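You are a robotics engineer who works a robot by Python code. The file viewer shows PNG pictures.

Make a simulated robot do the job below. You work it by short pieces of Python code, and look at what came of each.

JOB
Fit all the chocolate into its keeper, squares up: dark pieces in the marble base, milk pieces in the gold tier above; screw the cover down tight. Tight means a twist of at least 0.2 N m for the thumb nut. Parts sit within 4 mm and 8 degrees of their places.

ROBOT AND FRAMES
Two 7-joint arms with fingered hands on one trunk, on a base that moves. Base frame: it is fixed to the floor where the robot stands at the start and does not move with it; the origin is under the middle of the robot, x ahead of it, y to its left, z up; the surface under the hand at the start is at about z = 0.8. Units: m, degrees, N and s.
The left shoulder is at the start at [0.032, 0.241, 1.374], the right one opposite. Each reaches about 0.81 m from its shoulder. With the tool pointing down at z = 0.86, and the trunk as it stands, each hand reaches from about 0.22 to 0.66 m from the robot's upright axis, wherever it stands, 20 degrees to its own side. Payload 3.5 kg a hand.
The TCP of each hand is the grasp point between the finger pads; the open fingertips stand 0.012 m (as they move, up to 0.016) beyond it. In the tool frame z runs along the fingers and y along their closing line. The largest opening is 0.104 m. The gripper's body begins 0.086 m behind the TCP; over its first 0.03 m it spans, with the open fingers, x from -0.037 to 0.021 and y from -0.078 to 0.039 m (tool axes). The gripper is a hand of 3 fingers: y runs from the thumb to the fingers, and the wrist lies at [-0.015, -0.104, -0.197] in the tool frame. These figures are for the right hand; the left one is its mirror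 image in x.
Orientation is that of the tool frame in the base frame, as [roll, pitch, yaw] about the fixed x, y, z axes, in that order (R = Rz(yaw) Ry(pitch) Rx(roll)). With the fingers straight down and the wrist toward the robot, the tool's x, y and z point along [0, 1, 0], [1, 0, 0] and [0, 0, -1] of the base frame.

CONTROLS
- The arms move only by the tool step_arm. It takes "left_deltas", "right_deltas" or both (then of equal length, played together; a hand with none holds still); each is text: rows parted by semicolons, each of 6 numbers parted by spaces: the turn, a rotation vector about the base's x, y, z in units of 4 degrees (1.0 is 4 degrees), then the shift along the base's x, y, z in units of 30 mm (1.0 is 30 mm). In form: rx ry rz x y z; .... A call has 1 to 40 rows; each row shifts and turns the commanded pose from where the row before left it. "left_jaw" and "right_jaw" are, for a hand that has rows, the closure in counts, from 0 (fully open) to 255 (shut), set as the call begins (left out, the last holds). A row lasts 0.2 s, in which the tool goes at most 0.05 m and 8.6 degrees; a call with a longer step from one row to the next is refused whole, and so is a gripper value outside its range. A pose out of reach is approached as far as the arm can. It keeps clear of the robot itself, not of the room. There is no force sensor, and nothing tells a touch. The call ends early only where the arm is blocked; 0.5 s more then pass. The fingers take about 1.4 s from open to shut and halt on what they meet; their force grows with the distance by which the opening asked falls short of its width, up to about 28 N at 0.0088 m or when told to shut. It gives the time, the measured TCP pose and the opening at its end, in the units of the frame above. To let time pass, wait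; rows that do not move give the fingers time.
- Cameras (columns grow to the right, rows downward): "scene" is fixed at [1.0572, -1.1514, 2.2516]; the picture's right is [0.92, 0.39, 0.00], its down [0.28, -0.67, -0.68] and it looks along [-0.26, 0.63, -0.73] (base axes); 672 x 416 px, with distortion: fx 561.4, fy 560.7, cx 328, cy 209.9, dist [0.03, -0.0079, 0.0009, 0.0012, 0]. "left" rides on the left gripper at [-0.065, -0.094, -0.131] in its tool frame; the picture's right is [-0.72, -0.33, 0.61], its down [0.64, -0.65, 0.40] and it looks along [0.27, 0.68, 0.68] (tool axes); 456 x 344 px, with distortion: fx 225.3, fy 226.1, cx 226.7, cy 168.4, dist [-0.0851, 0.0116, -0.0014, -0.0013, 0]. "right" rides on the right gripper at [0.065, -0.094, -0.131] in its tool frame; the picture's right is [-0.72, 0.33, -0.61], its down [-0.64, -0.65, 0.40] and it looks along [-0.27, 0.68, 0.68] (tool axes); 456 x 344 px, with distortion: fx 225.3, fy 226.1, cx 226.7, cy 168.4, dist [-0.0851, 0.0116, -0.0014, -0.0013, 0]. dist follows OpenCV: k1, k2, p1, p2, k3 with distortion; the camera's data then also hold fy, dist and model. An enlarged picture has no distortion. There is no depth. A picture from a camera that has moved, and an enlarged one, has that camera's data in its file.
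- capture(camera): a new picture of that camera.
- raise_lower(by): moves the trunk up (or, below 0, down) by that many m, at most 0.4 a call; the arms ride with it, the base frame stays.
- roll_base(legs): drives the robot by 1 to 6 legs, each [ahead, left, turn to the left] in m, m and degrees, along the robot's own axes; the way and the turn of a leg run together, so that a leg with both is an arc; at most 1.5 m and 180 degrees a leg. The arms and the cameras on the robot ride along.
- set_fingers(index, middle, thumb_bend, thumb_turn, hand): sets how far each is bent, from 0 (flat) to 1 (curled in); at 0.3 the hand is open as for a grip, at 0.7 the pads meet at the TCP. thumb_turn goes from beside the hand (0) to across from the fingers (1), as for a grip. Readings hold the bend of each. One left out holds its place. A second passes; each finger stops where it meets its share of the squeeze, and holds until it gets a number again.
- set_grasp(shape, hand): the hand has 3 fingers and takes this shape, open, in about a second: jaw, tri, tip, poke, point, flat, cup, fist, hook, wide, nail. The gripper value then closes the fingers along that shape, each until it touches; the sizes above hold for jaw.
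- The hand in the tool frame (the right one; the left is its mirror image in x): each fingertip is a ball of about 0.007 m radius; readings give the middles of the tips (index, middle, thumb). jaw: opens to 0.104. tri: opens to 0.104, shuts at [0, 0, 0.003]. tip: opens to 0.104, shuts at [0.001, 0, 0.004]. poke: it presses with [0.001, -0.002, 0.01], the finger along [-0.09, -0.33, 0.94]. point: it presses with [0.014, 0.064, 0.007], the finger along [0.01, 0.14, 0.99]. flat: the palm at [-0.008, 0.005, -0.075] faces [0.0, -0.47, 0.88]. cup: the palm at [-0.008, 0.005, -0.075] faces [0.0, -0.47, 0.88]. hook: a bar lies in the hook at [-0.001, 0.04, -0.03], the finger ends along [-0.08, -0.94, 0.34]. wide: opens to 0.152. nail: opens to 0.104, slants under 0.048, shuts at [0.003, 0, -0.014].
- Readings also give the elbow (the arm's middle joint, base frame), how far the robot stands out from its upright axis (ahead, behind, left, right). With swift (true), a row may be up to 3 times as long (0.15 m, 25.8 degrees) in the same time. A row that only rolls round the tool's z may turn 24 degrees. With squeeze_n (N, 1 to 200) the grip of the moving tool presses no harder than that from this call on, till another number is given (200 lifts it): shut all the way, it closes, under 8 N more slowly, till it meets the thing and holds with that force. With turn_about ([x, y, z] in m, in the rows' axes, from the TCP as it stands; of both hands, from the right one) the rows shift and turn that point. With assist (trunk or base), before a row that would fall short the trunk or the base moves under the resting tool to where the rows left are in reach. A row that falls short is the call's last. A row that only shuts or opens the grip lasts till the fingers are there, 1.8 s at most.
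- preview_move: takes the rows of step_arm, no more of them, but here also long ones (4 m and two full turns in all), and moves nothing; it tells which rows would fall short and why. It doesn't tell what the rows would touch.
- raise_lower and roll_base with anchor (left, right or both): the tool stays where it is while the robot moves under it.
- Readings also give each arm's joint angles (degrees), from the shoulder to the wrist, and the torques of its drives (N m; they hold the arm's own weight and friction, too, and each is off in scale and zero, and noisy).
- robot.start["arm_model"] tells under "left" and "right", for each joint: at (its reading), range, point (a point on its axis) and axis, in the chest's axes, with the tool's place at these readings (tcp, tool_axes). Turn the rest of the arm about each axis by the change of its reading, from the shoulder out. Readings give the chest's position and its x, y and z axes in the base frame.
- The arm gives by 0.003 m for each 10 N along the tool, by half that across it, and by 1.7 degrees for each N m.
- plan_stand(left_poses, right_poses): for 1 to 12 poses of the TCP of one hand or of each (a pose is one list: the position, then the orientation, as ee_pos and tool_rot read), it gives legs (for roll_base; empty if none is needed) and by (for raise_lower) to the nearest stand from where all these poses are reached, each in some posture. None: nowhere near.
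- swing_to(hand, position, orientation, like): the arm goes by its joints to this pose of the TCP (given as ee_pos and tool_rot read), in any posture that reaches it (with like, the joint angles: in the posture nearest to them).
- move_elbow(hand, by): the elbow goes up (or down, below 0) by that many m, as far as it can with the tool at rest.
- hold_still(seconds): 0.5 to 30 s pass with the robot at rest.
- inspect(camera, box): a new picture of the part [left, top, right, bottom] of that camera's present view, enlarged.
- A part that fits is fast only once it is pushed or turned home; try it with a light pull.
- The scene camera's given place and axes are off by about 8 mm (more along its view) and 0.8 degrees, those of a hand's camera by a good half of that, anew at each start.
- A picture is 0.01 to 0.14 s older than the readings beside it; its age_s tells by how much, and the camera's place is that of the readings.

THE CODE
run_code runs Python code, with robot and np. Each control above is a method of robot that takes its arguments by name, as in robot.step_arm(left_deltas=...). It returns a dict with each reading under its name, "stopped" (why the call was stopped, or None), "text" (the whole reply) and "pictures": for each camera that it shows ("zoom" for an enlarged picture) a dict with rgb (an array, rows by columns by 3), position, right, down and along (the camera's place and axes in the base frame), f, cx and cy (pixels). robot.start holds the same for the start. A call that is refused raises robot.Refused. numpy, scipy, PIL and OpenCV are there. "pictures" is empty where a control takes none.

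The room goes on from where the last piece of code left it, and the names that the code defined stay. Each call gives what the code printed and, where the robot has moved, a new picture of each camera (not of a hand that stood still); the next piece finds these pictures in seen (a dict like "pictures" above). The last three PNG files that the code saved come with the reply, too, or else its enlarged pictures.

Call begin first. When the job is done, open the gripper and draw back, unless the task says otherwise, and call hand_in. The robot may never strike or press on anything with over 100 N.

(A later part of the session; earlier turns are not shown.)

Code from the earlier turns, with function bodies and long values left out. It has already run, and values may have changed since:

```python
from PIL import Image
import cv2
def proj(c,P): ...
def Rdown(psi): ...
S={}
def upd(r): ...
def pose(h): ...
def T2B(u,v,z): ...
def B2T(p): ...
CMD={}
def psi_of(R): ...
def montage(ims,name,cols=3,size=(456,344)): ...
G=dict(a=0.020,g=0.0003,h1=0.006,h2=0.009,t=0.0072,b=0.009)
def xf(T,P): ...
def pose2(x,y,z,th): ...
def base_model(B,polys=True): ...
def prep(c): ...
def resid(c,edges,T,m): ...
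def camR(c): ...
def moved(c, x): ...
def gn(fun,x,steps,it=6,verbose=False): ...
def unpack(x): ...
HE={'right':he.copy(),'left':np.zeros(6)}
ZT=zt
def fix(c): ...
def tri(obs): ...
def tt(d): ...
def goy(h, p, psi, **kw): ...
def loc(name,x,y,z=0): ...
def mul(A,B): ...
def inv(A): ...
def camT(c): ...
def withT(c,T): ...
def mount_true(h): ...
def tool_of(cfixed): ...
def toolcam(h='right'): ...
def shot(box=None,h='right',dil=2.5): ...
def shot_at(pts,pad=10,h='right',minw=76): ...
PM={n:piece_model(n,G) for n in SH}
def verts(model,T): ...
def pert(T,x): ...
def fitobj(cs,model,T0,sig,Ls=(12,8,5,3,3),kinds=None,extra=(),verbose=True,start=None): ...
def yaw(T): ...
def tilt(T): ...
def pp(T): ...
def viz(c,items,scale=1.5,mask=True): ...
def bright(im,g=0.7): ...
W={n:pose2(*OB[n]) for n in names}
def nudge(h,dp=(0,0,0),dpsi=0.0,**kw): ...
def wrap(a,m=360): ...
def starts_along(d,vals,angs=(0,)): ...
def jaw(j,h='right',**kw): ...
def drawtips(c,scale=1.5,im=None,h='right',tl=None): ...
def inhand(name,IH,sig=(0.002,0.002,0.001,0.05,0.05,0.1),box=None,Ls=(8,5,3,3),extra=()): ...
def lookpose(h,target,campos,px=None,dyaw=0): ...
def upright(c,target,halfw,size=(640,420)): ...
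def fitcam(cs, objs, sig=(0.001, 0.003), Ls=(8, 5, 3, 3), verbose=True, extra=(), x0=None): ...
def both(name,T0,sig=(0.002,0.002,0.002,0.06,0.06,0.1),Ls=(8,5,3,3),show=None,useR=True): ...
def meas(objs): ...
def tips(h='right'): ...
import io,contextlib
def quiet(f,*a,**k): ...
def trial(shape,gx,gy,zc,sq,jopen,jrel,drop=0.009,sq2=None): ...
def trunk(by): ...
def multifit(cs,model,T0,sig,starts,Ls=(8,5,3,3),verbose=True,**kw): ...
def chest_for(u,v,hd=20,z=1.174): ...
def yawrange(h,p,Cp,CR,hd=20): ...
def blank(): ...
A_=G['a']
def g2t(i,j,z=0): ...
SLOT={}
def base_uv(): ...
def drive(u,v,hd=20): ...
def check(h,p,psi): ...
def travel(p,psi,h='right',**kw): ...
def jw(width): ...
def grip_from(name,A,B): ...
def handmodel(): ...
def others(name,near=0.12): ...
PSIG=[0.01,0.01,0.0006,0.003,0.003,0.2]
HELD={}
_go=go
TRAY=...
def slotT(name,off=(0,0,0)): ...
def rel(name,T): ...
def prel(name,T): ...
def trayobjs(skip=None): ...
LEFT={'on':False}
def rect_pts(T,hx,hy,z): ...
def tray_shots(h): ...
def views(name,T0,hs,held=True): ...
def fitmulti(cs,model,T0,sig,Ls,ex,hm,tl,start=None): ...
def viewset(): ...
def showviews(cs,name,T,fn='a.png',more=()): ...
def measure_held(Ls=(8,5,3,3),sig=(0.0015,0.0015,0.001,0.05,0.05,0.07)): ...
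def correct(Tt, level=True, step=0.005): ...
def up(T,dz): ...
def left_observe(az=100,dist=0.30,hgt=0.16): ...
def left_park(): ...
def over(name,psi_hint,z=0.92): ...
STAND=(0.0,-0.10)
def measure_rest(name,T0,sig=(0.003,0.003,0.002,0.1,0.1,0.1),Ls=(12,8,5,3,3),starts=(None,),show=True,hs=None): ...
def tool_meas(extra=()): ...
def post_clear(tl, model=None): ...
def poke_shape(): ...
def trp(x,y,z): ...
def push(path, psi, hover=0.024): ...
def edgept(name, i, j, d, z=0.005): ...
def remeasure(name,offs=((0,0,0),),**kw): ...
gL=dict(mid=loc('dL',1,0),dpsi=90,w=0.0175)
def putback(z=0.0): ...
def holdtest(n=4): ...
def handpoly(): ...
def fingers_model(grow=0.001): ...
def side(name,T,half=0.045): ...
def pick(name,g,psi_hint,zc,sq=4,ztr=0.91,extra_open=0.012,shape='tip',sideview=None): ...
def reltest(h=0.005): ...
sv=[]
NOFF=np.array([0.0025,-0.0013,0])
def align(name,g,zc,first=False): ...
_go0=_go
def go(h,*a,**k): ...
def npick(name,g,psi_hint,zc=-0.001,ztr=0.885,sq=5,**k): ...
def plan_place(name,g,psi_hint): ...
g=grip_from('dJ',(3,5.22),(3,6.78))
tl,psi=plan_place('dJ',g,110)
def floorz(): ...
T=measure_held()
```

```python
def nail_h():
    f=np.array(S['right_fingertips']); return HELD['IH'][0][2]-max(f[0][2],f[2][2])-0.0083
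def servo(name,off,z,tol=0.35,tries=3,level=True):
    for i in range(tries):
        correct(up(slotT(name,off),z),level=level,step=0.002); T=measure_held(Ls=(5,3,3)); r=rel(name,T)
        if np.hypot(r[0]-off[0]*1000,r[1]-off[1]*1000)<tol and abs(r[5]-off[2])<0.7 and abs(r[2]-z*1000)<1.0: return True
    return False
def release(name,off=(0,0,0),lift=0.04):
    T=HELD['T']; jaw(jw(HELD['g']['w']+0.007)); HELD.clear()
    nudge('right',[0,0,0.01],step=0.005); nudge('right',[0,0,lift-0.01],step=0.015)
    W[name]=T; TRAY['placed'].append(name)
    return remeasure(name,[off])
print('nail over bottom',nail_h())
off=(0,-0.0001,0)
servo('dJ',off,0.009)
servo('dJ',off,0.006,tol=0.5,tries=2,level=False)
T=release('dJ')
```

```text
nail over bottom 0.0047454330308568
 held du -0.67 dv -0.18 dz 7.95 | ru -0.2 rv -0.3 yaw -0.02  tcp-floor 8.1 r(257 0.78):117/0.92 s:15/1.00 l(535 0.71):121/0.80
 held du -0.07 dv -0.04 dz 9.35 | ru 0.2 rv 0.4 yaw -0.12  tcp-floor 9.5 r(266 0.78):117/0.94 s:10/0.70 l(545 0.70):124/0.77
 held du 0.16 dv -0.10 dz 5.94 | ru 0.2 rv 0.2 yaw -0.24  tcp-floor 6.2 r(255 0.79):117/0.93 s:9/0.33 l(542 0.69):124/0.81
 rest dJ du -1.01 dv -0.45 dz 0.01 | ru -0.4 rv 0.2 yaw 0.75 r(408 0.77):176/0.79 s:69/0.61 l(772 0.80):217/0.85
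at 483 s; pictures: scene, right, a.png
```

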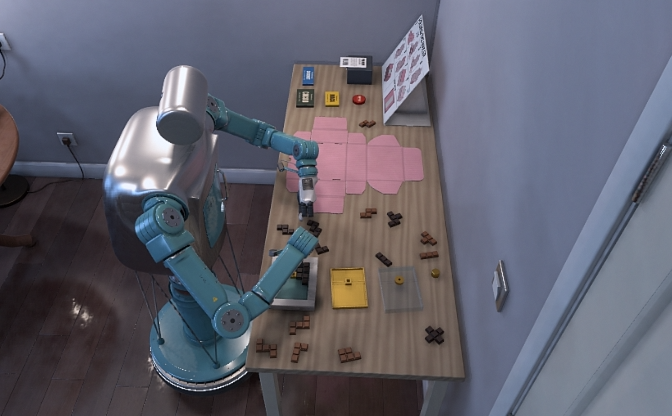

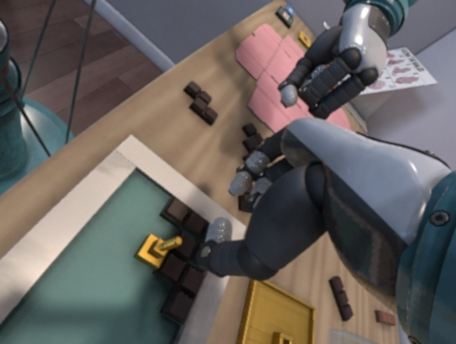

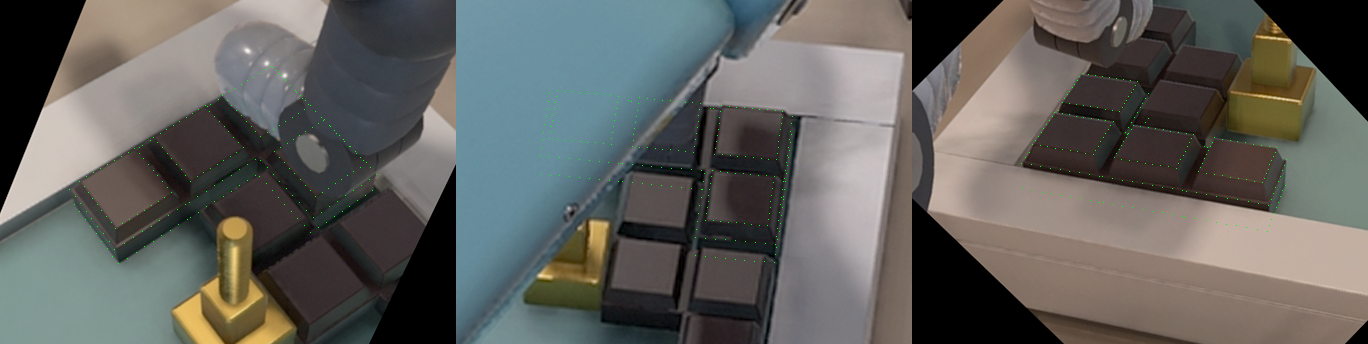

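```python
def shove(name,cell,d,off,psi,z=0.002,lat=(0,0),back=0.0025,pen=0.0004):
    # ball against the side(s) d of a slot cell (two sides: d=(1,1) means the inner corner of the free cell 'cell')
    d=np.array(d,float)
    if abs(d[0])+abs(d[1])==1: p=g2t(*cell)+np.r_[d,0]*(A_/2-G['g']+0.007-pen)+np.r_[lat,0]
    else: p=g2t(*cell)-np.r_[d,0]*(A_/2+G['g']-0.007+pen)
    lp=xf(inv(SLOT[name]),p); Ti=inv(TRAY['T'])
    s=xf(Ti,xf(W[name],lp)); e=xf(Ti,xf(slotT(name,off),lp)); s[:2]+=d*back
    if abs(d[0])+abs(d[1])==1:
        k=0 if d[0]==0 else 1; e[k]=s[k]
    push([(s[0],s[1],z),(e[0],e[1],z)],psi)
def survey(names=None,show=True,hs=None):
    hs=hs or viewset(); names=names or TRAY['placed']; hm=handmodel(); tl=pose('right'); cs=[]
    for h in hs:
        if h=='scene': cs+=tray_shots(h); cs[-1]['info']='s'; continue
        sh=tray_shots(h); x=fitcam(sh,[(TRAY['model'],TRAY['T'],TRAY['kinds'])]+TRAY['static'],sig=(0.001,0.002),extra=[(PM[n],W[n]) for n in TRAY['placed']]+([(hm,tl)] if h!='right' else []),verbose=False,Ls=(6,4,3))
        for n in names:
            c=shot_at(verts(PM[n],W[n]),10,h)
            if c is not None: c=moved(c,x); c['for']=n; c['info']=h[0]; cs.append(c)
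    for n in names:
        cc=[c for c in cs if c.get('for',n)==n]; ex=[(m,t) for m,t,k in trayobjs(n)]; T0=slotT(n); best=None
        for Ts in (W[n],slotT(n,SURV.get(n,(0,0,0)))):
            try: T=fitmulti(cc,PM[n],T0,(0.005,0.005,0.002,0.1,0.1,0.1),(7,5,3,3),ex,hm,tl,start=np.r_[Ts[0]-T0[0],cv2.Rodrigues(Ts[1]@T0[1].T)[0].ravel()])
            except ValueError: continue
            if best is None or fitmulti.q>best[0]: best=(fitmulti.q,T,fitmulti.info)
        if best: W[n]=best[1]; print(' ',n,prel(n,W[n]),best[2])
    SURV.clear()
    if show:
        ims=[]
        for h in hs:
            c=shot_at(rect_pts(TRAY['T'],.06,.08,TRAY['rim']),2,h,112 if h=='scene' else 76)
            if c is not None: ims.append(bright(upright(c,trp(0,0,0.008),0.095,(520,400))['rgb']))
        montage(ims,'a.png',len(ims),(520,400))
SURV={}
def viewpose(psi=20):
    nudge('right',[0,0,TRAY['T'][0][2]+0.105-CMD['right'][0][2]],step=0.02); travel(trp(0.05,-0.075,0.075)+[0,0,0.02],psi)
shove('dJ',(2,6),(-1,0),(0.0007,0,0),65); SURV['dJ']=(0.0006,0.0004,0)
shove('dS',(3,3),(-1,-1),(0.0007,0.0011,0),65); SURV['dS']=(0.0006,0.001,0)
viewpose(); survey()
```

```text
push end ball [-18.2  60.    2.6] aim [-15.5  58.9   2. ] post 24.2
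 push end ball [22.9  3.2  2.3] aim [24.5  4.9  2. ] post 13.6
  dS du 0.78 dv 1.21 dz -0.27 | ru -0.1 rv 0.2 yaw 0.01 r:272/0.84 s:12/0.67 l:196/0.82
  dJ du 0.65 dv 0.56 dz -0.10 | ru -0.5 rv -0.0 yaw -0.07 r:281/0.78 l:215/0.80
at 505 s; pictures: scene, right, a.png
```

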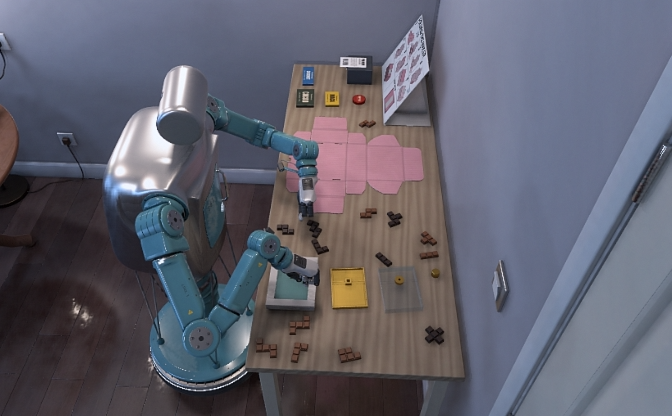

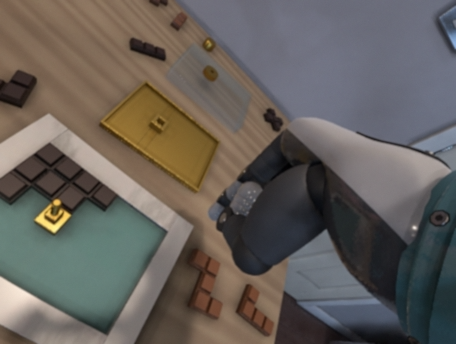

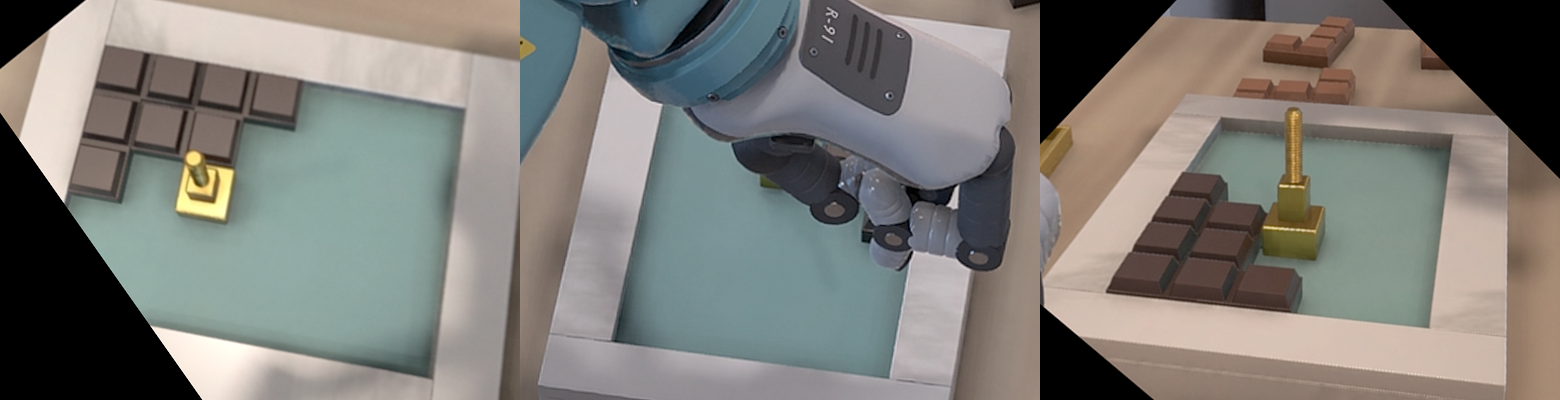

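```python
def topview(c,z=0.0115,res=0.00036):
    xs=np.arange(-0.075,0.075,res); ys=np.arange(0.092,-0.092,-res); X,Y=np.meshgrid(xs,ys)
    P=xf(TRAY['T'],np.stack([X,Y,np.full_like(X,z+TRAY['floor'])],-1)); uv=proj(c,P).astype(np.float32)
    return bright(cv2.remap(c['rgb'],uv[...,0],uv[...,1],cv2.INTER_CUBIC))
def showtray(hs=('right',),fn='a.png'):
    ims=[]
    for h in hs:
        c=shot_at(rect_pts(TRAY['T'],.056,.076,TRAY['rim']),2,h,112 if h=='scene' else 76)
        if c is not None: ims.append(topview(c))
    Image.fromarray(np.hstack(ims)).save(fn)
def viewpose(psi=20):
    z=TRAY['T'][0][2]+0.105
    if CMD['right'][0][2]<z: nudge('right',[0,0,z-CMD['right'][0][2]],step=0.02)
    travel(trp(-0.03,-0.045,0.11),psi)
def place(name,psi_hint,off_in,off_end,z_end,z_mid=0.009,obs=None,ztr=0.885):
    tl,psi=plan_place(name,HELD['g'],psi_hint); cl=min(post_clear(up(tl,z_end+d)) for d in (0,0.01,0.02,0.03))
    print(' post clearance %.1f'%(cl*1000))
    if cl<0.0005: raise RuntimeError('post')
    over(name,psi_hint,z=ztr)
    if obs is not None and not LEFT['on']: left_observe(**obs)
    nudge('right',[0,0,floorz()+0.04+HELD['IH'][0][2]-CMD['right'][0][2]],step=0.01)
    measure_held(); correct(up(slotT(name,off_in),0.016)); measure_held()
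    if not servo(name,off_in,z_mid): print(' (servo not settled)')
    servo(name,off_in,z_end,tol=0.6,tries=2,level=False)
    r=rel(name,HELD['T'])
    if r[2]>z_end*1000+1.5 or np.hypot(r[3],r[4])>2.5: showviews(HELD['cs'],name,HELD['T']); raise RuntimeError('not down')
    if off_end is not None: servo(name,off_end,z_end,tol=0.6,tries=1,level=False)
    return release(name,off_end or off_in)
OBS=dict(az=100,dist=0.31,hgt=0.17)
left_park(); drive(*STAND)
g=grip_from('dZ',(1,4.72-0.5),(1,6.78)); g=grip_from('dZ',(1,4.22),(1,6.78)); print(g)
npick('dZ',g,112,zc=-0.0013)
T=place('dZ',110,(0.0003,-0.0002,0),(-0.0005,0.0005,0),0.0025,obs=OBS)
```

```text
drive None [-1.00e-03 -1.02e-01  1.96e+01]
{'mid': array([0.00000000e+00, 3.46944695e-18, 0.00000000e+00]), 'dpsi': np.float64(90.0), 'w': np.float64(0.037096610302647194)}
 align [  2.9   2.3 -15.1] 0.1 q 0.87 n 223
 align [ -1.2   0.8 -12.7] 0.1 q 0.86 n 235
 align [-0.7 -0.5 -2.3] 0.2 q 0.88 n 228
  w 33.0 idx [  2.3  24.2 -13.6] mid [ -9.2  -2.6 -56.4] thb [  2.  -25.8 -15.3]
  IH [0.0023 -0.0003 -0.0001] yaw 179.87 tilt 179.78 q 0.90
  IH [0.0022 -0.0004 -0.0001] yaw -179.95 tilt 178.77 q 0.89 w 33.3 idx [  2.3  24.2 -13.6] mid [ -9.2  -2.6 -56.4] thb [  2.  -25.8 -15.3]
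 post clearance 4.8
 held du 0.16 dv 0.42 dz 39.24 | ru -0.4 rv -3.7 yaw 0.15  tcp-floor 39.4 r(174 0.95):197/0.91 s:15/0.40 l(841 0.89):150/0.76
 held du 0.70 dv -0.39 dz 16.00 | ru 0.5 rv -0.8 yaw 0.84  tcp-floor 15.9 r(142 0.93):196/0.90 l(754 0.89):146/0.78
 held du 0.67 dv -0.07 dz 9.49 | ru 0.0 rv -0.3 yaw -0.13  tcp-floor 9.3 r(160 0.90):194/0.84 l(681 0.89):148/0.68
 held du 0.81 dv -0.73 dz 9.11 | ru 0.1 rv -0.3 yaw -0.06  tcp-floor 9.1 r(157 0.94):194/0.81 l(682 0.87):148/0.64
 held du -0.16 dv 0.14 dz 9.03 | ru -0.0 rv 0.0 yaw 0.08  tcp-floor 8.9 r(154 0.83):195/0.85 l(665 0.87):148/0.73
 (servo not settled)
 held du 0.25 dv -0.13 dz 2.55 | ru 0.2 rv 0.5 yaw -1.25  tcp-floor 2.4 r(165 0.85):195/0.80 l(620 0.90):134/0.90
 held du -0.16 dv -0.34 dz 2.38 | ru 0.1 rv 1.0 yaw -0.08  tcp-floor 2.1 r(158 0.85):195/0.81 l(626 0.90):132/0.86
 held du -0.43 dv 0.45 dz 3.19 | ru 0.2 rv 0.8 yaw -0.17  tcp-floor 2.9 r(156 0.88):195/0.82 l(630 0.89):131/0.79
 rest dZ du -0.04 dv 0.63 dz -0.11 | ru 0.1 rv -0.1 yaw 0.00 r(241 0.97):221/0.83 s:45/0.67 l(849 0.85):231/0.73
at 540 s; pictures: scene, right, a.png
```

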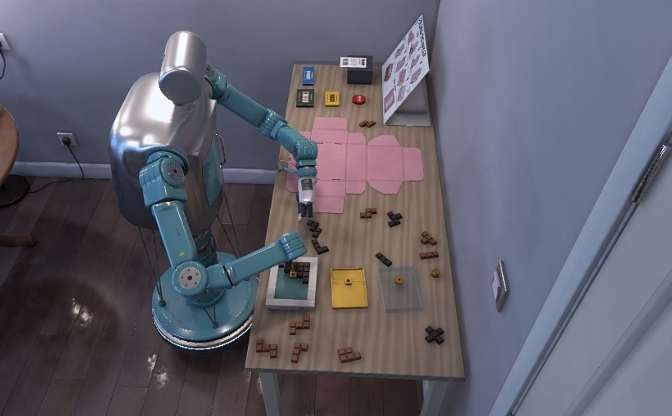

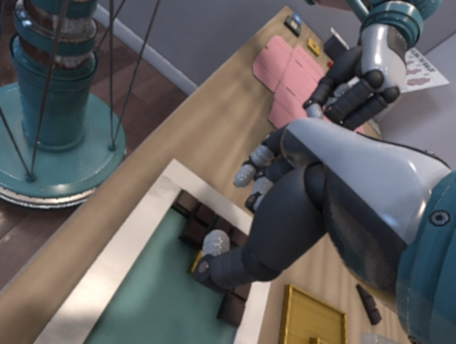

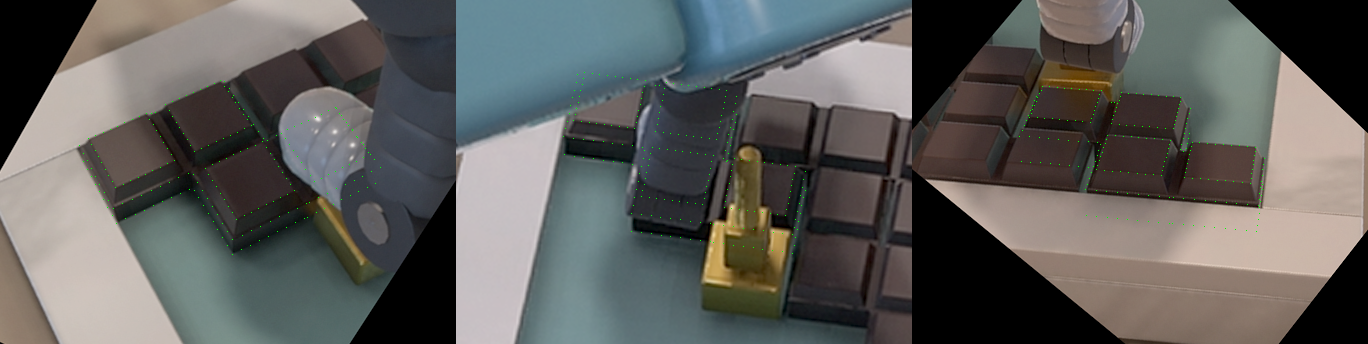

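```python
def servo(name,off,z,tol=0.4,tries=3,level=True):
    for i in range(tries):
        Tt=up(slotT(name,off),z); T=HELD['T']; e=Tt[0]-T[0]
        if np.linalg.norm(e[:2])<0.001: Tt=(Tt[0]-0.35*np.r_[e[:2],0],Tt[1])
        correct(Tt,level=level,step=0.002); T=measure_held(Ls=(5,3,3)); r=rel(name,T)
        if np.hypot(r[0]-off[0]*1000,r[1]-off[1]*1000)<tol and abs(r[5]-off[2])<0.7 and abs(r[2]-z*1000)<1.0: return True
    return False
nudge('right',[0,0,0.04],step=0.015); left_park(); drive(0,-0.04)
g=grip_from('dW',(1,4.78),(1,2.22)); print(g)
npick('dW',g,88,zc=-0.0013)
tl,psi=plan_place('dW',g,-70); print('post clearance',post_clear(tl),check('right',[tl[0][0],tl[0][1],0.885],psi))
```

```text
drive None [ 3.00e-03 -4.00e-02  1.97e+01]
{'mid': array([-0.00399192,  0.00598788,  0.        ]), 'dpsi': np.float64(90.00000000000001), 'w': np.float64(0.03709661030264718)}
 align [  0.7   1.3 -17. ] -0.3 q 0.93 n 234
 align [  0.8  -0.1 -12.2] 0.1 q 0.90 n 207
 align [-0.1  0.5 -2. ] 0.2 q 0.92 n 219
  w 33.6 idx [  1.8  23.3 -13.8] mid [ -8.5  -2.6 -57. ] thb [  2.8 -26.5 -15.7]
  IH [-0.0015 -0.0066 -0.0012] yaw 179.97 tilt 179.93 q 0.94
  IH [-0.0015 -0.0065 -0.0011] yaw -179.96 tilt 179.44 q 0.91 w 33.4 idx [  1.9  24.  -13.8] mid [ -8.5  -2.6 -57. ] thb [  2.8 -26.5 -15.7]
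post clearance 0.011311363964318973 every row is in reach
right fingertips at the last pose, as now bent (base frame): [[0.534, -0.269, 0.899], [0.514, -0.247, 0.942], [0.517, -0.222, 0.9]]
at 557 s; pictures: scene, right, left, a.png
```

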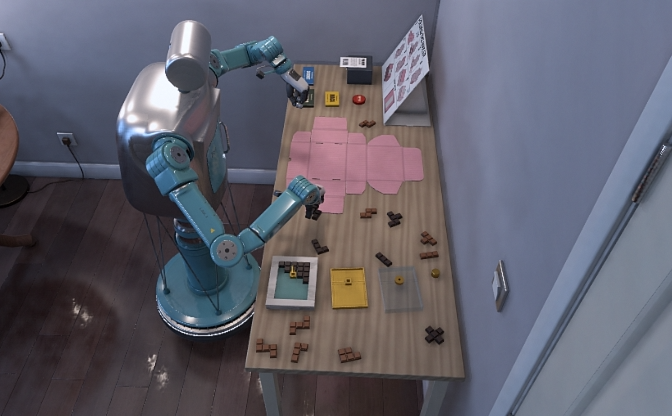

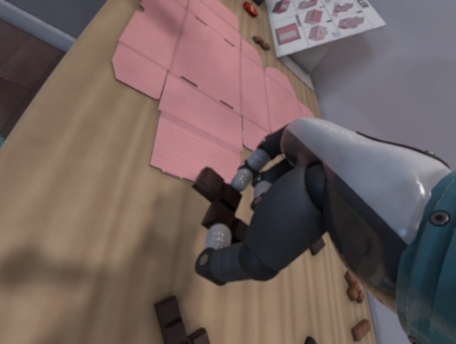

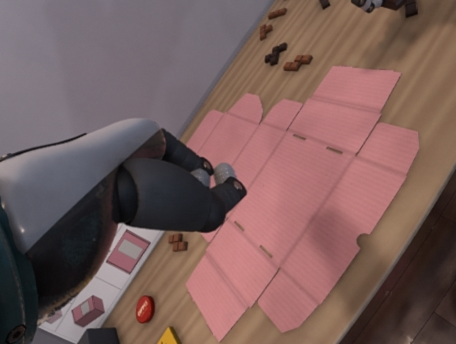

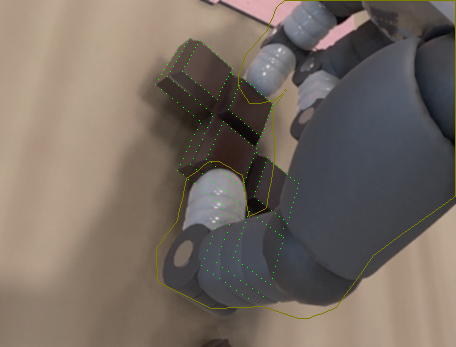

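```python
def recal_scene():
    cs=tray_shots('scene'); x=fitcam(cs,trayobjs(),sig=(0.002,0.002),extra=[(handmodel(),pose('right'))],Ls=(5,3,3))
    c=cs[0]; P=TRAY['T'][0]+[0,0,0.025]; print('  scene shift px',(proj(moved(c,x),P)-proj(c,P)).round(2))
    T=mul((HE['scene'][:3],cv2.Rodrigues(HE['scene'][3:])[0]),(x[:3],cv2.Rodrigues(x[3:])[0])); HE['scene']=np.r_[T[0],cv2.Rodrigues(T[1])[0].ravel()]
recal_scene()
T=place('dW',-70,(0.0,-0.0003,0),(-0.0003,0.0007,0),0.0052)
print(S['right_joint angles'])
```

```text
cam scene n 594 inl 0.93 [ 0.06 -0.02  1.01] [-0.01 -0.01 -0.02]
  scene shift px [ 0.21 -0.15]
 post clearance 11.3
 held du 0.81 dv 1.70 dz 39.41 | ru 0.6 rv 0.8 yaw 0.19  tcp-floor 38.6 r(1154 0.87):184/0.90 s:107/0.87
 held du 0.47 dv 0.22 dz 15.82 | ru -0.3 rv 0.4 yaw 0.54  tcp-floor 14.8 r(1074 0.81):168/0.85 s:106/0.71
 held du 0.34 dv -0.07 dz 9.11 | ru -0.5 rv 0.0 yaw 0.20  tcp-floor 8.3 r(1060 0.80):154/0.79 s:108/0.62
 held du -0.56 dv 0.14 dz 9.13 | ru 0.1 rv 0.2 yaw -0.53  tcp-floor 8.2 r(1057 0.81):158/0.85 s:108/0.69
 held du -0.35 dv -0.70 dz 8.94 | ru 0.4 rv -0.3 yaw -0.12  tcp-floor 8.1 r(1057 0.82):160/0.84 s:109/0.71
 (servo not settled)
 held du -0.10 dv -0.49 dz 6.63 | ru 0.8 rv -0.4 yaw 0.32  tcp-floor 5.6 r(1052 0.82):146/0.89 s:109/0.65
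 held du -0.06 dv -0.51 dz 6.27 | ru 1.7 rv -0.3 yaw 0.82  tcp-floor 5.1 r(1063 0.81):146/0.88 s:109/0.69
 held du -0.46 dv -0.31 dz 6.22 | ru 2.7 rv 0.3 yaw -0.44  tcp-floor 4.9 r(1056 0.81):146/0.88 s:109/0.69
 rest dW du -0.16 dv -0.77 dz 0.01 | ru -0.1 rv -0.3 yaw 0.13 r(1171 0.85):181/0.75 s:131/0.89
[79.2, 61.5, -90.0, 121.7, 54.2, -112.4, 150.6]
at 572 s; pictures: scene, right, a.png
```

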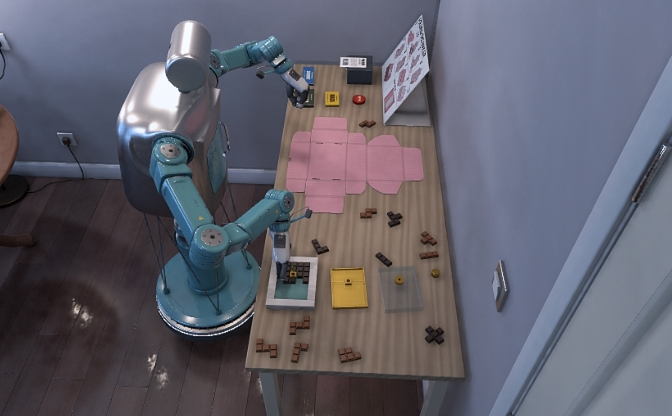

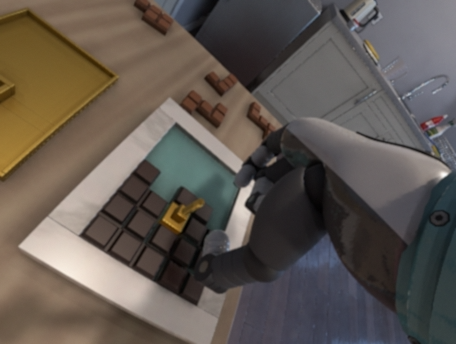

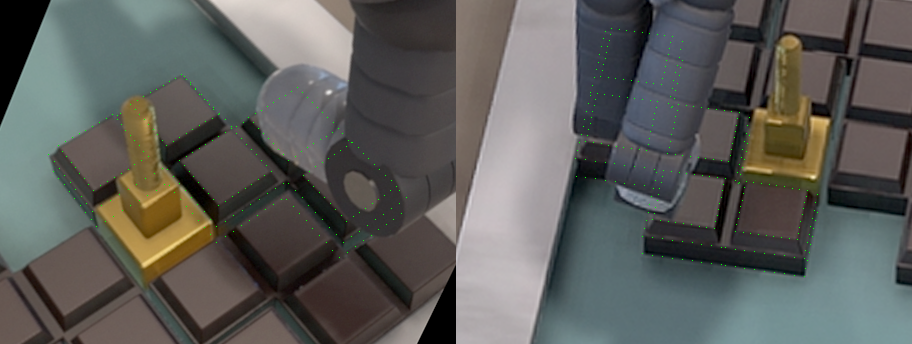

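```python
def carrypose(psi=20,z=0.92,x=0.56,y=-0.25):
    u,v,h=base_uv()
    if CMD['right'][0][2]<z: nudge('right',[0,0,z-CMD['right'][0][2]],step=0.02)
    travel(T2B(u+x,v+y,z),psi,step=0.025,ang=6); print(' elbow',B2T(S['right_elbow']).round(3))
nudge('right',[0,0,0.05],step=0.02); travel(trp(-0.02,-0.03,0.09),50)
shove('dW',(1,3),(0,-1),(0,0.0011,0),60); SURV['dW']=(-0.0002,0.001,0)
viewpose(); survey(show=False); showtray()
carrypose(); drive(0.15,-0.35)
gX=grip_from('dX',(2.22,1.22),(3.78,2.78)); print(gX)
print(check('right',[W['dX'][0][0],W['dX'][0][1],0.885],13.8))
```

```text
push end ball [-20.3 -16.4   2.2] aim [-20.  -15.1   2. ] post 8.0
  dS du 0.71 dv 1.13 dz 0.10 | ru 0.1 rv 0.1 yaw -0.05 r:236/0.87 s:177/0.97
  dJ du 0.77 dv 0.52 dz 0.07 | ru 0.2 rv 0.0 yaw -0.01 r:264/0.86 s:145/0.94
  dZ du -0.20 dv 0.49 dz 0.18 | ru -0.1 rv 0.6 yaw 0.02 r:289/0.88 s:91/0.46
  dW du -0.04 dv 0.57 dz 0.04 | ru -0.8 rv 0.6 yaw -1.13 r:349/0.77 s:184/0.95
 elbow [ 0.271 -0.511  1.135]
drive None [ 0.145 -0.352 19.8  ]
{'mid': array([ 0.00000000e+00, -3.46944695e-18,  0.00000000e+00]), 'dpsi': np.float64(45.00000000000001), 'w': np.float64(0.030034363312040027)}
every row is in reach
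right fingertips at the last pose, as now bent (base frame): [[1.001, -0.25, 0.882], [1.0, -0.263, 0.932], [0.998, -0.248, 0.926]]
at 593 s; pictures: scene, right, left, a.png
```

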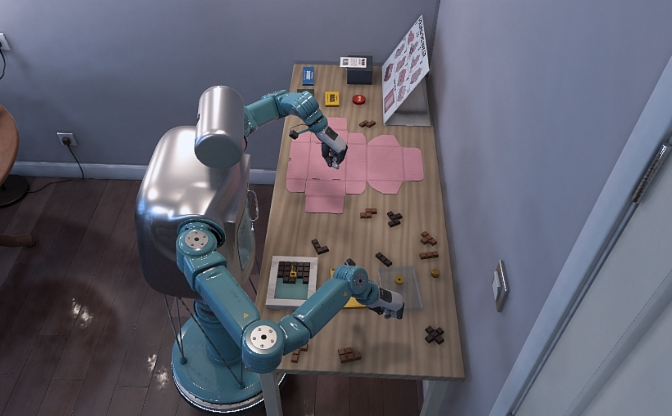

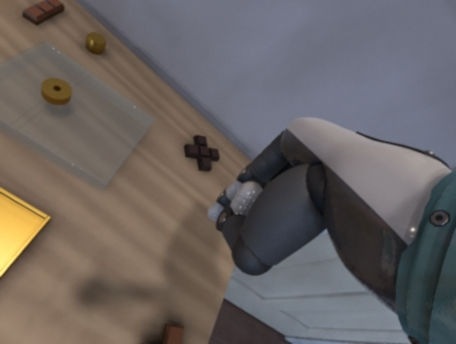

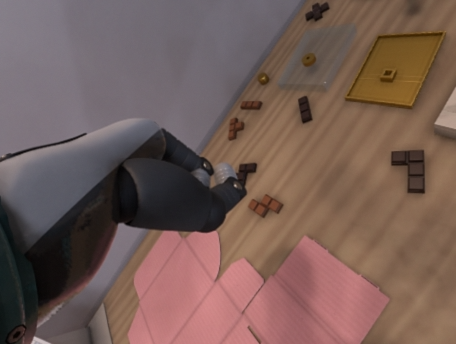

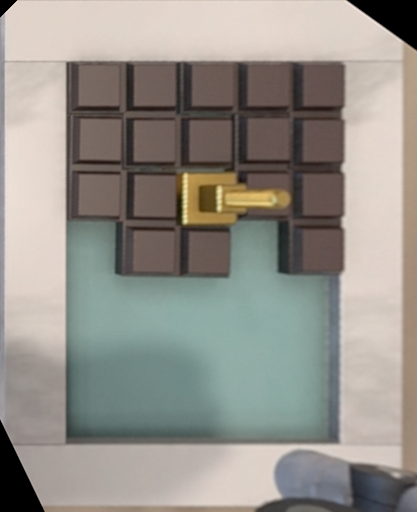

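```python
npick('dX',gX,14,zc=-0.002,ztr=0.80,extra_open=0.014)
def waittest(n=3,s=4):
    name=HELD['name']
    for i in range(n):
        nudge('right',[-0.01,0,0],5); nudge('right',[0.01,0,0],-5); upd(robot.hold_still(seconds=s))
        IH,c,T=quiet(inhand,name,HELD['IH']); HELD['IH']=IH
        print('   ',(IH[0]*1000).round(1),'yaw %.1f tilt %.1f q %.2f'%(yaw(IH),180-tilt(IH),fitobj.q),'w',S['right_width'])
waittest(); print(S['right_joint angles'])
```

```text
align [  1.7  -1.5 -14. ] -0.0 q 0.86 n 285
 align [  0.7   0.4 -13.2] 0.0 q 0.84 n 290
 align [ 0.5  1.3 -2.3] -0.0 q 0.84 n 266
  w 30.1 idx [  1.6  21.8 -13.7] mid [ -8.5  -4.3 -53.7] thb [  1.6 -23.5 -13.7]
  IH [0.0020 -0.0006 -0.0020] yaw 137.13 tilt 179.53 q 0.89
  IH [0.0018 -0.0004 -0.0017] yaw 137.15 tilt 179.23 q 0.82 w 30.1 idx [  1.6  21.8 -13.7] mid [ -8.5  -4.3 -53.7] thb [  1.6 -23.5 -13.7]
    [ 1.7 -0.3 -1.6] yaw 137.1 tilt 0.7 q 0.86 w 0.03
    [ 1.7 -0.3 -1.6] yaw 137.2 tilt 0.7 q 0.84 w 0.03
    [ 1.8 -0.2 -1.5] yaw 137.1 tilt 0.7 q 0.85 w 0.03
[81.6, 23.1, -87.0, 49.8, 53.5, -47.7, 46.5]
at 620 s; pictures: scene, right, a.png
```

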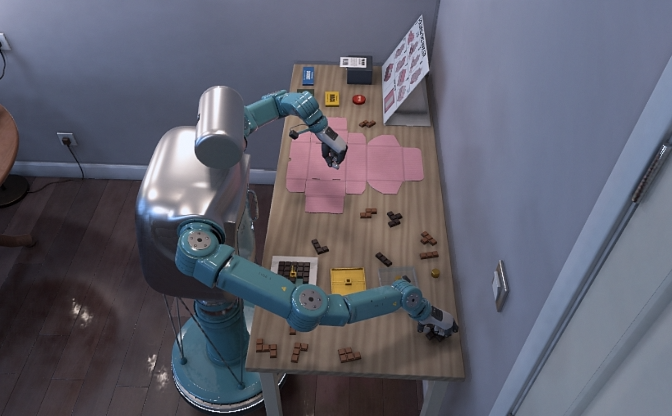

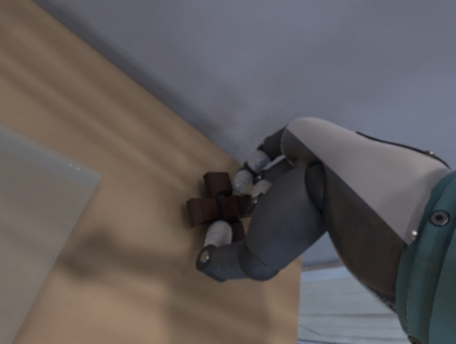

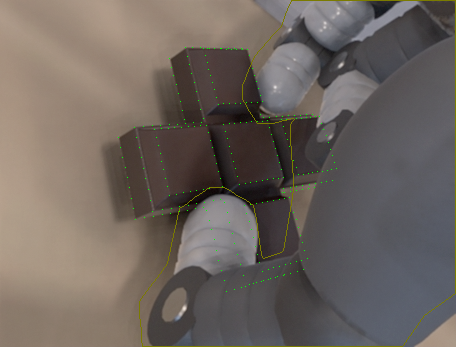

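```python
carrypose(z=0.885,x=0.58,y=-0.22); drive(*STAND)
print('nail',nail_h())
T=place('dX',65,(0.0,-0.0009,0),None,0.0115-nail_h()+0.0001,z_mid=0.0095,obs=OBS)
```

```text
elbow [ 0.436 -0.803  1.115]
drive None [ 2.00e-03 -9.10e-02  2.01e+01]
nail 0.0031817660801064136
 post clearance 29.0
 held du 0.84 dv 0.52 dz 39.64 | ru -0.2 rv -0.9 yaw -0.42  tcp-floor 39.0 r(829 0.81):201/0.90 s:161/0.81 l(1446 0.83):263/0.87
 held du 0.96 dv -0.39 dz 15.71 | ru -2.0 rv 1.1 yaw 0.79  tcp-floor 15.2 r(764 0.83):207/0.85 s:154/0.79 l(1544 0.81):261/0.86
 held du 0.43 dv -1.16 dz 10.09 | ru -0.0 rv -0.4 yaw 0.15  tcp-floor 9.7 r(769 0.81):202/0.87 s:148/0.84 l(1598 0.82):246/0.89
 held du 0.49 dv -1.49 dz 9.61 | ru -0.1 rv 0.2 yaw 0.13  tcp-floor 9.2 r(770 0.82):204/0.81 s:149/0.84 l(1592 0.83):237/0.88
 held du 0.23 dv -0.61 dz 8.43 | ru -0.0 rv 0.1 yaw 0.15  tcp-floor 8.0 r(768 0.80):202/0.84 s:149/0.85 l(1586 0.83):217/0.89
 (servo not settled)
 held du -0.51 dv -0.57 dz 8.36 | ru -0.1 rv 0.0 yaw -0.29  tcp-floor 7.8 r(791 0.82):202/0.83 s:148/0.85 l(1578 0.83):218/0.88
 held du 0.15 dv -0.52 dz 9.11 | ru -0.1 rv 0.2 yaw 0.13  tcp-floor 8.7 r(766 0.81):202/0.85 s:149/0.85 l(1579 0.84):228/0.89
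 rest dX du -0.10 dv -0.68 dz -0.05 | ru 0.2 rv 0.0 yaw -0.02 r(880 0.82):274/0.92 s:242/0.90 l(1773 0.84):208/0.83
at 640 s; pictures: scene, right, left, a.png
```

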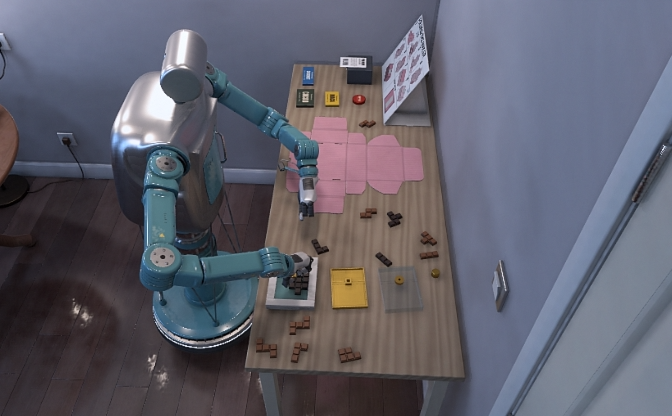

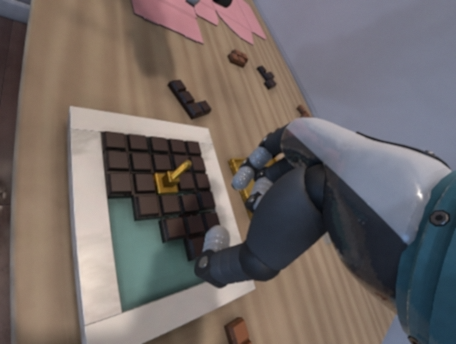

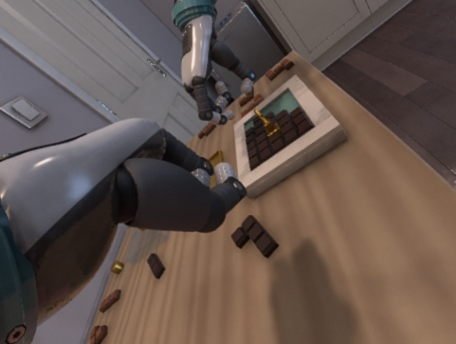

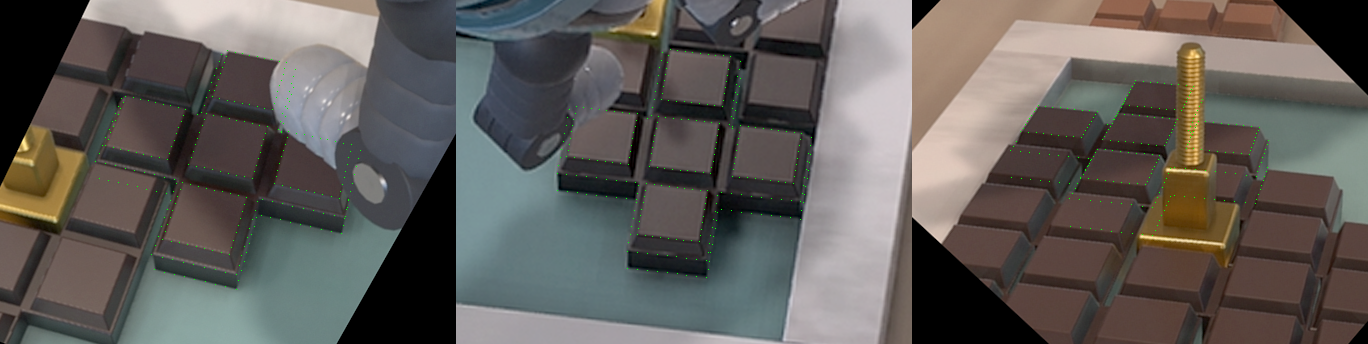

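```python
shove('dX',(3,1),(0,-1),(0,0.0014,0),75); SURV['dX']=(0,0.0013,0)
viewpose(); survey(['dW','dX'],show=False); left_park()
g=grip_from('dL',(3,-0.78),(3,0.78))
npick('dL',g,42,zc=-0.001); print('nail',nail_h())
T=place('dL',110,(0.0,0.0003,0),None,0.0115-nail_h()-0.0003,obs=OBS)
```

```text
push end ball [ 18.5 -57.3   2.4] aim [ 19.8 -54.7   2. ] post 51.2
  dW du -0.19 dv 0.47 dz -0.20 | ru -0.2 rv 0.2 yaw 0.06 r:337/0.82 s:180/0.87 l:251/0.78
  dX du 0.14 dv 1.03 dz -0.08 | ru -0.0 rv 0.1 yaw 0.76 r:335/0.88 s:250/0.93 l:206/0.73
 align [  2.   -1.7 -14.1] 0.1 q 0.75 n 189
 align [ -0.1  -0.1 -12.2] -0.1 q 0.86 n 177
 align [ 0.7  0.4 -2.6] -0.1 q 0.79 n 159
  w 11.8 idx [  3.4  13.3 -12.6] mid [ -9.2  -2.7 -56.4] thb [  2.9 -16.2 -14.2]
  IH [-0.0025 0.0033 0.0004] yaw -177.12 tilt 179.63 q 0.85
  IH [-0.0029 0.0035 0.0003] yaw 179.47 tilt 178.19 q 0.85 w 11.7 idx [  3.4  13.3 -12.6] mid [ -9.2  -2.7 -56.4] thb [  0.5 -16.3 -14. ]
nail 0.004619661751373768
 post clearance 21.7
 held du 1.45 dv 1.58 dz 38.93 | ru 0.7 rv -1.6 yaw -1.89  tcp-floor 39.7 r(1145 0.87):128/0.83 l(1757 0.86):209/0.73
 held du -0.73 dv 0.58 dz 16.59 | ru -0.4 rv -0.3 yaw 0.02  tcp-floor 17.2 r(1004 0.85):126/0.95 l(1898 0.84):201/0.80
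 held du 0.06 dv 0.89 dz 9.65 | ru 0.1 rv 0.0 yaw 0.20  tcp-floor 10.3 r(1001 0.84):127/0.83 l(1878 0.85):196/0.85
 held du 0.15 dv 0.96 dz 8.36 | ru 0.1 rv 0.0 yaw -0.28  tcp-floor 9.2 r(984 0.82):126/0.79 l(1894 0.84):183/0.77
 held du 0.15 dv -0.59 dz 9.15 | ru 0.1 rv 0.0 yaw -0.35  tcp-floor 9.9 r(995 0.83):128/0.84 l(1888 0.85):196/0.82
 (servo not settled)
 held du 0.44 dv -0.12 dz 6.87 | ru 0.4 rv 0.1 yaw 4.66  tcp-floor 7.5 r(965 0.76):123/0.84 l(1910 0.78):202/0.86
 held du 1.01 dv 0.29 dz 6.76 | ru 0.4 rv -0.6 yaw 1.29  tcp-floor 7.6 r(1036 0.75):125/0.83 l(1895 0.78):176/0.88
 rest dL du 0.32 dv -0.37 dz -0.15 | ru 0.1 rv -0.1 yaw -0.04 r(1268 0.76):145/0.77 s:46/0.83 l(2029 0.79):207/0.87
at 684 s; pictures: scene, right, a.png
```

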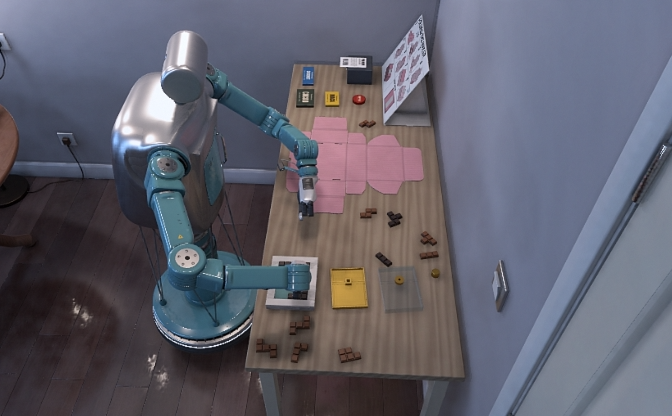

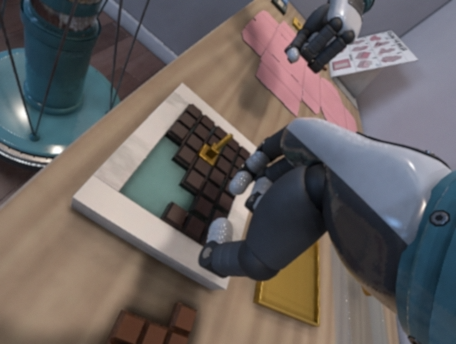

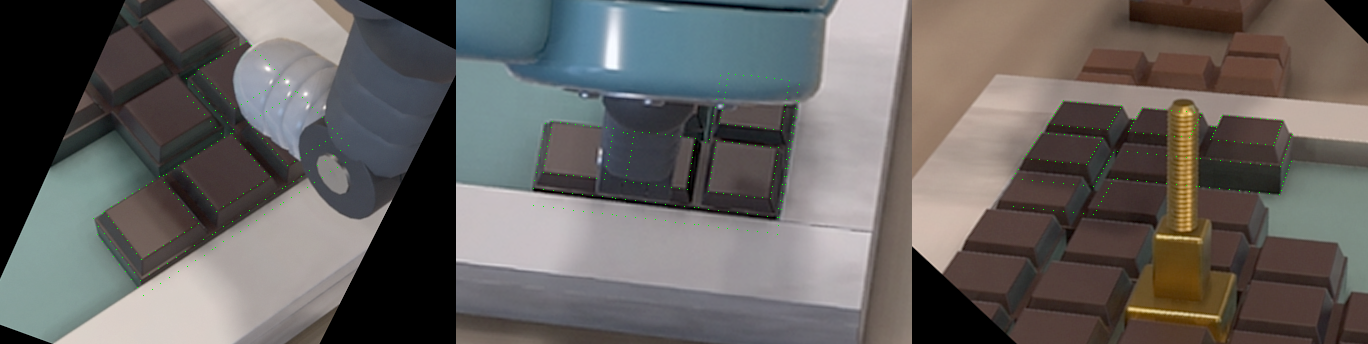

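```python
viewpose(); survey(['dW','dX','dL'],show=False)
shove('dL',(2,0),(-1,0),(0.0009,0,0),30,lat=(0,0.001))
shove('dX',(2,2),(-1,0),(0.0009,0,0),30)
shove('dW',(1,3),(-1,0),(0.0011,0,0),60,lat=(0,0.0))
viewpose(); survey(show=False); showtray()
left_park(); carrypose(); drive(0.12,0.14)
gF=grip_from('dF',(-0.28+0.5,1),(2.78,1)); print(gF, yaw(W['dF'])+gF['dpsi'])
```

```text
dW du -0.13 dv 0.46 dz -0.20 | ru -0.2 rv -0.0 yaw 0.04 r:337/0.82 s:198/0.85 l:243/0.75
  dX du -0.54 dv 1.25 dz -0.01 | ru 0.0 rv 0.2 yaw 0.35 r:326/0.90 s:224/0.86 l:194/0.72
  dL du 0.19 dv -0.55 dz -0.19 | ru -0.1 rv -0.2 yaw 0.03 r:285/0.85 s:166/0.95 l:206/0.91
 push end ball [-17.5 -59.8   2.2] aim [-15.3 -59.4   2. ] post 56.1
 push end ball [-16.7 -17.3   1.2] aim [-15.3 -18.9   2. ] post 20.4
 push end ball [-36.2  -2.9   2.8] aim [-35.    0.5   2. ] post 5.4
  dS du 0.77 dv 1.05 dz -0.19 | ru -0.3 rv 0.2 yaw -0.18 r:223/0.91 s:153/0.90 l:195/0.76
  dJ du 0.70 dv 0.47 dz -0.10 | ru -0.4 rv 0.2 yaw -0.01 r:265/0.86 s:145/0.93 l:215/0.77
  dZ du -0.08 dv 0.48 dz -0.02 | ru -0.5 rv 0.3 yaw -0.10 r:289/0.83 s:93/0.46 l:229/0.81
  dW du 0.78 dv -0.21 dz -0.13 | ru 0.2 rv -0.3 yaw 1.47 r:347/0.80 s:156/0.96 l:260/0.74
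  dX du 0.68 dv 1.02 dz -0.08 | ru -0.1 rv 0.2 yaw 0.61 r:329/0.85 s:203/0.88 l:203/0.66
  dL du 0.79 dv -0.51 dz -0.22 | ru -0.2 rv -0.1 yaw 0.08 r:281/0.84 s:144/0.94 l:207/0.88
 elbow [ 0.267 -0.557  1.104]
drive None [ 0.124  0.134 20.1  ]
{'mid': array([0.00997981, 0.00399192, 0.        ]), 'dpsi': np.float64(0.0), 'w': np.float64(0.03709661030264718)} 49.548978133500356
at 727 s; pictures: scene, right, left, a.png
```

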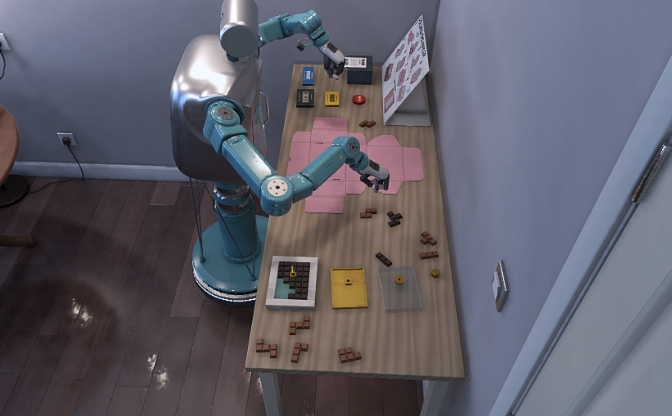

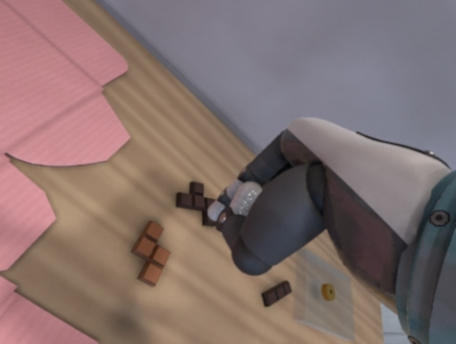

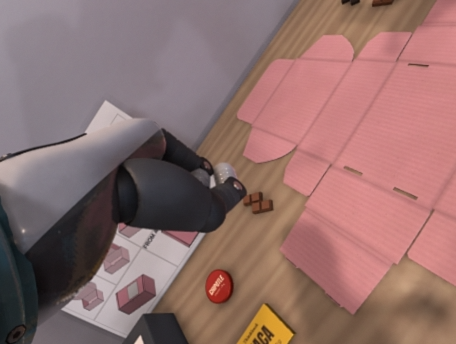

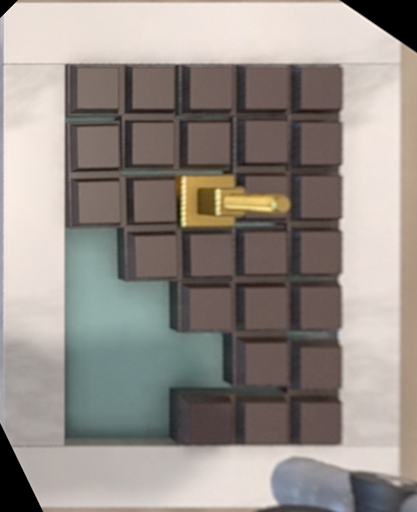

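```python
def setdown(u,v,psi):
    name=HELD['name']; p=T2B(u,v,0); travel([p[0],p[1],max(0.87,CMD['right'][0][2])],psi,step=0.025,ang=6)
    nudge('right',[0,0,ZT+0.012+HELD['IH'][0][2]-CMD['right'][0][2]],step=0.012)
    IH,c,T=quiet(inhand,name,HELD['IH'])
    if fitobj.q<0.5: raise RuntimeError('lost?')
    nudge('right',[0,0,ZT+0.0005-T[0][2]],step=0.004); T=mul(pose('right'),IH); jaw(jw(HELD['g']['w']+0.009))
    W[name]=pose2(T[0][0],T[0][1],ZT,yaw(T)); HELD.clear(); nudge('right',[0,0,0.04],step=0.01); print(' set down',name,pp(W[name]))
npick('dF',gF,50,zc=-0.0015)
carrypose(psi=40,z=0.885,x=0.58,y=-0.25); drive(0.10,-0.04)
setdown(0.53,-0.21,30)
gI=grip_from('dI',(-0.78,2),(0.78,2)); print(gI,yaw(W['dI'])+gI['dpsi'])
```

```text
align [  3.4   1.  -15.4] 0.1 q 0.85 n 227
 align [  0.2   0.7 -13.1] 0.1 q 0.89 n 231
 align [-0.4 -0.7 -1.7] 0.2 q 0.93 n 216
  w 33.2 idx [  1.2  23.9 -13.9] mid [ -8.9  -3.5 -56.6] thb [  0.4 -25.8 -15.2]
  IH [-0.0009 -0.0105 -0.0012] yaw 90.01 tilt 179.80 q 0.93
  IH [-0.0010 -0.0106 -0.0010] yaw 89.99 tilt 179.20 q 0.89 w 33.0 idx [  1.2  23.9 -13.9] mid [ -8.9  -3.5 -56.6] thb [  0.4 -25.8 -15.2]
 elbow [ 0.382 -0.328  1.098]
drive None [ 0.094 -0.04  19.7  ]
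 set down dF [0.5619 -0.0222 0.7994] yaw 30.04 tilt 0.00
{'mid': array([0.00000000e+00, 3.46944695e-18, 0.00000000e+00]), 'dpsi': np.float64(-89.99999999999999), 'w': np.float64(0.017136996903175626)} -116.86192497417919
at 749 s; pictures: scene, right, left, a.png
```

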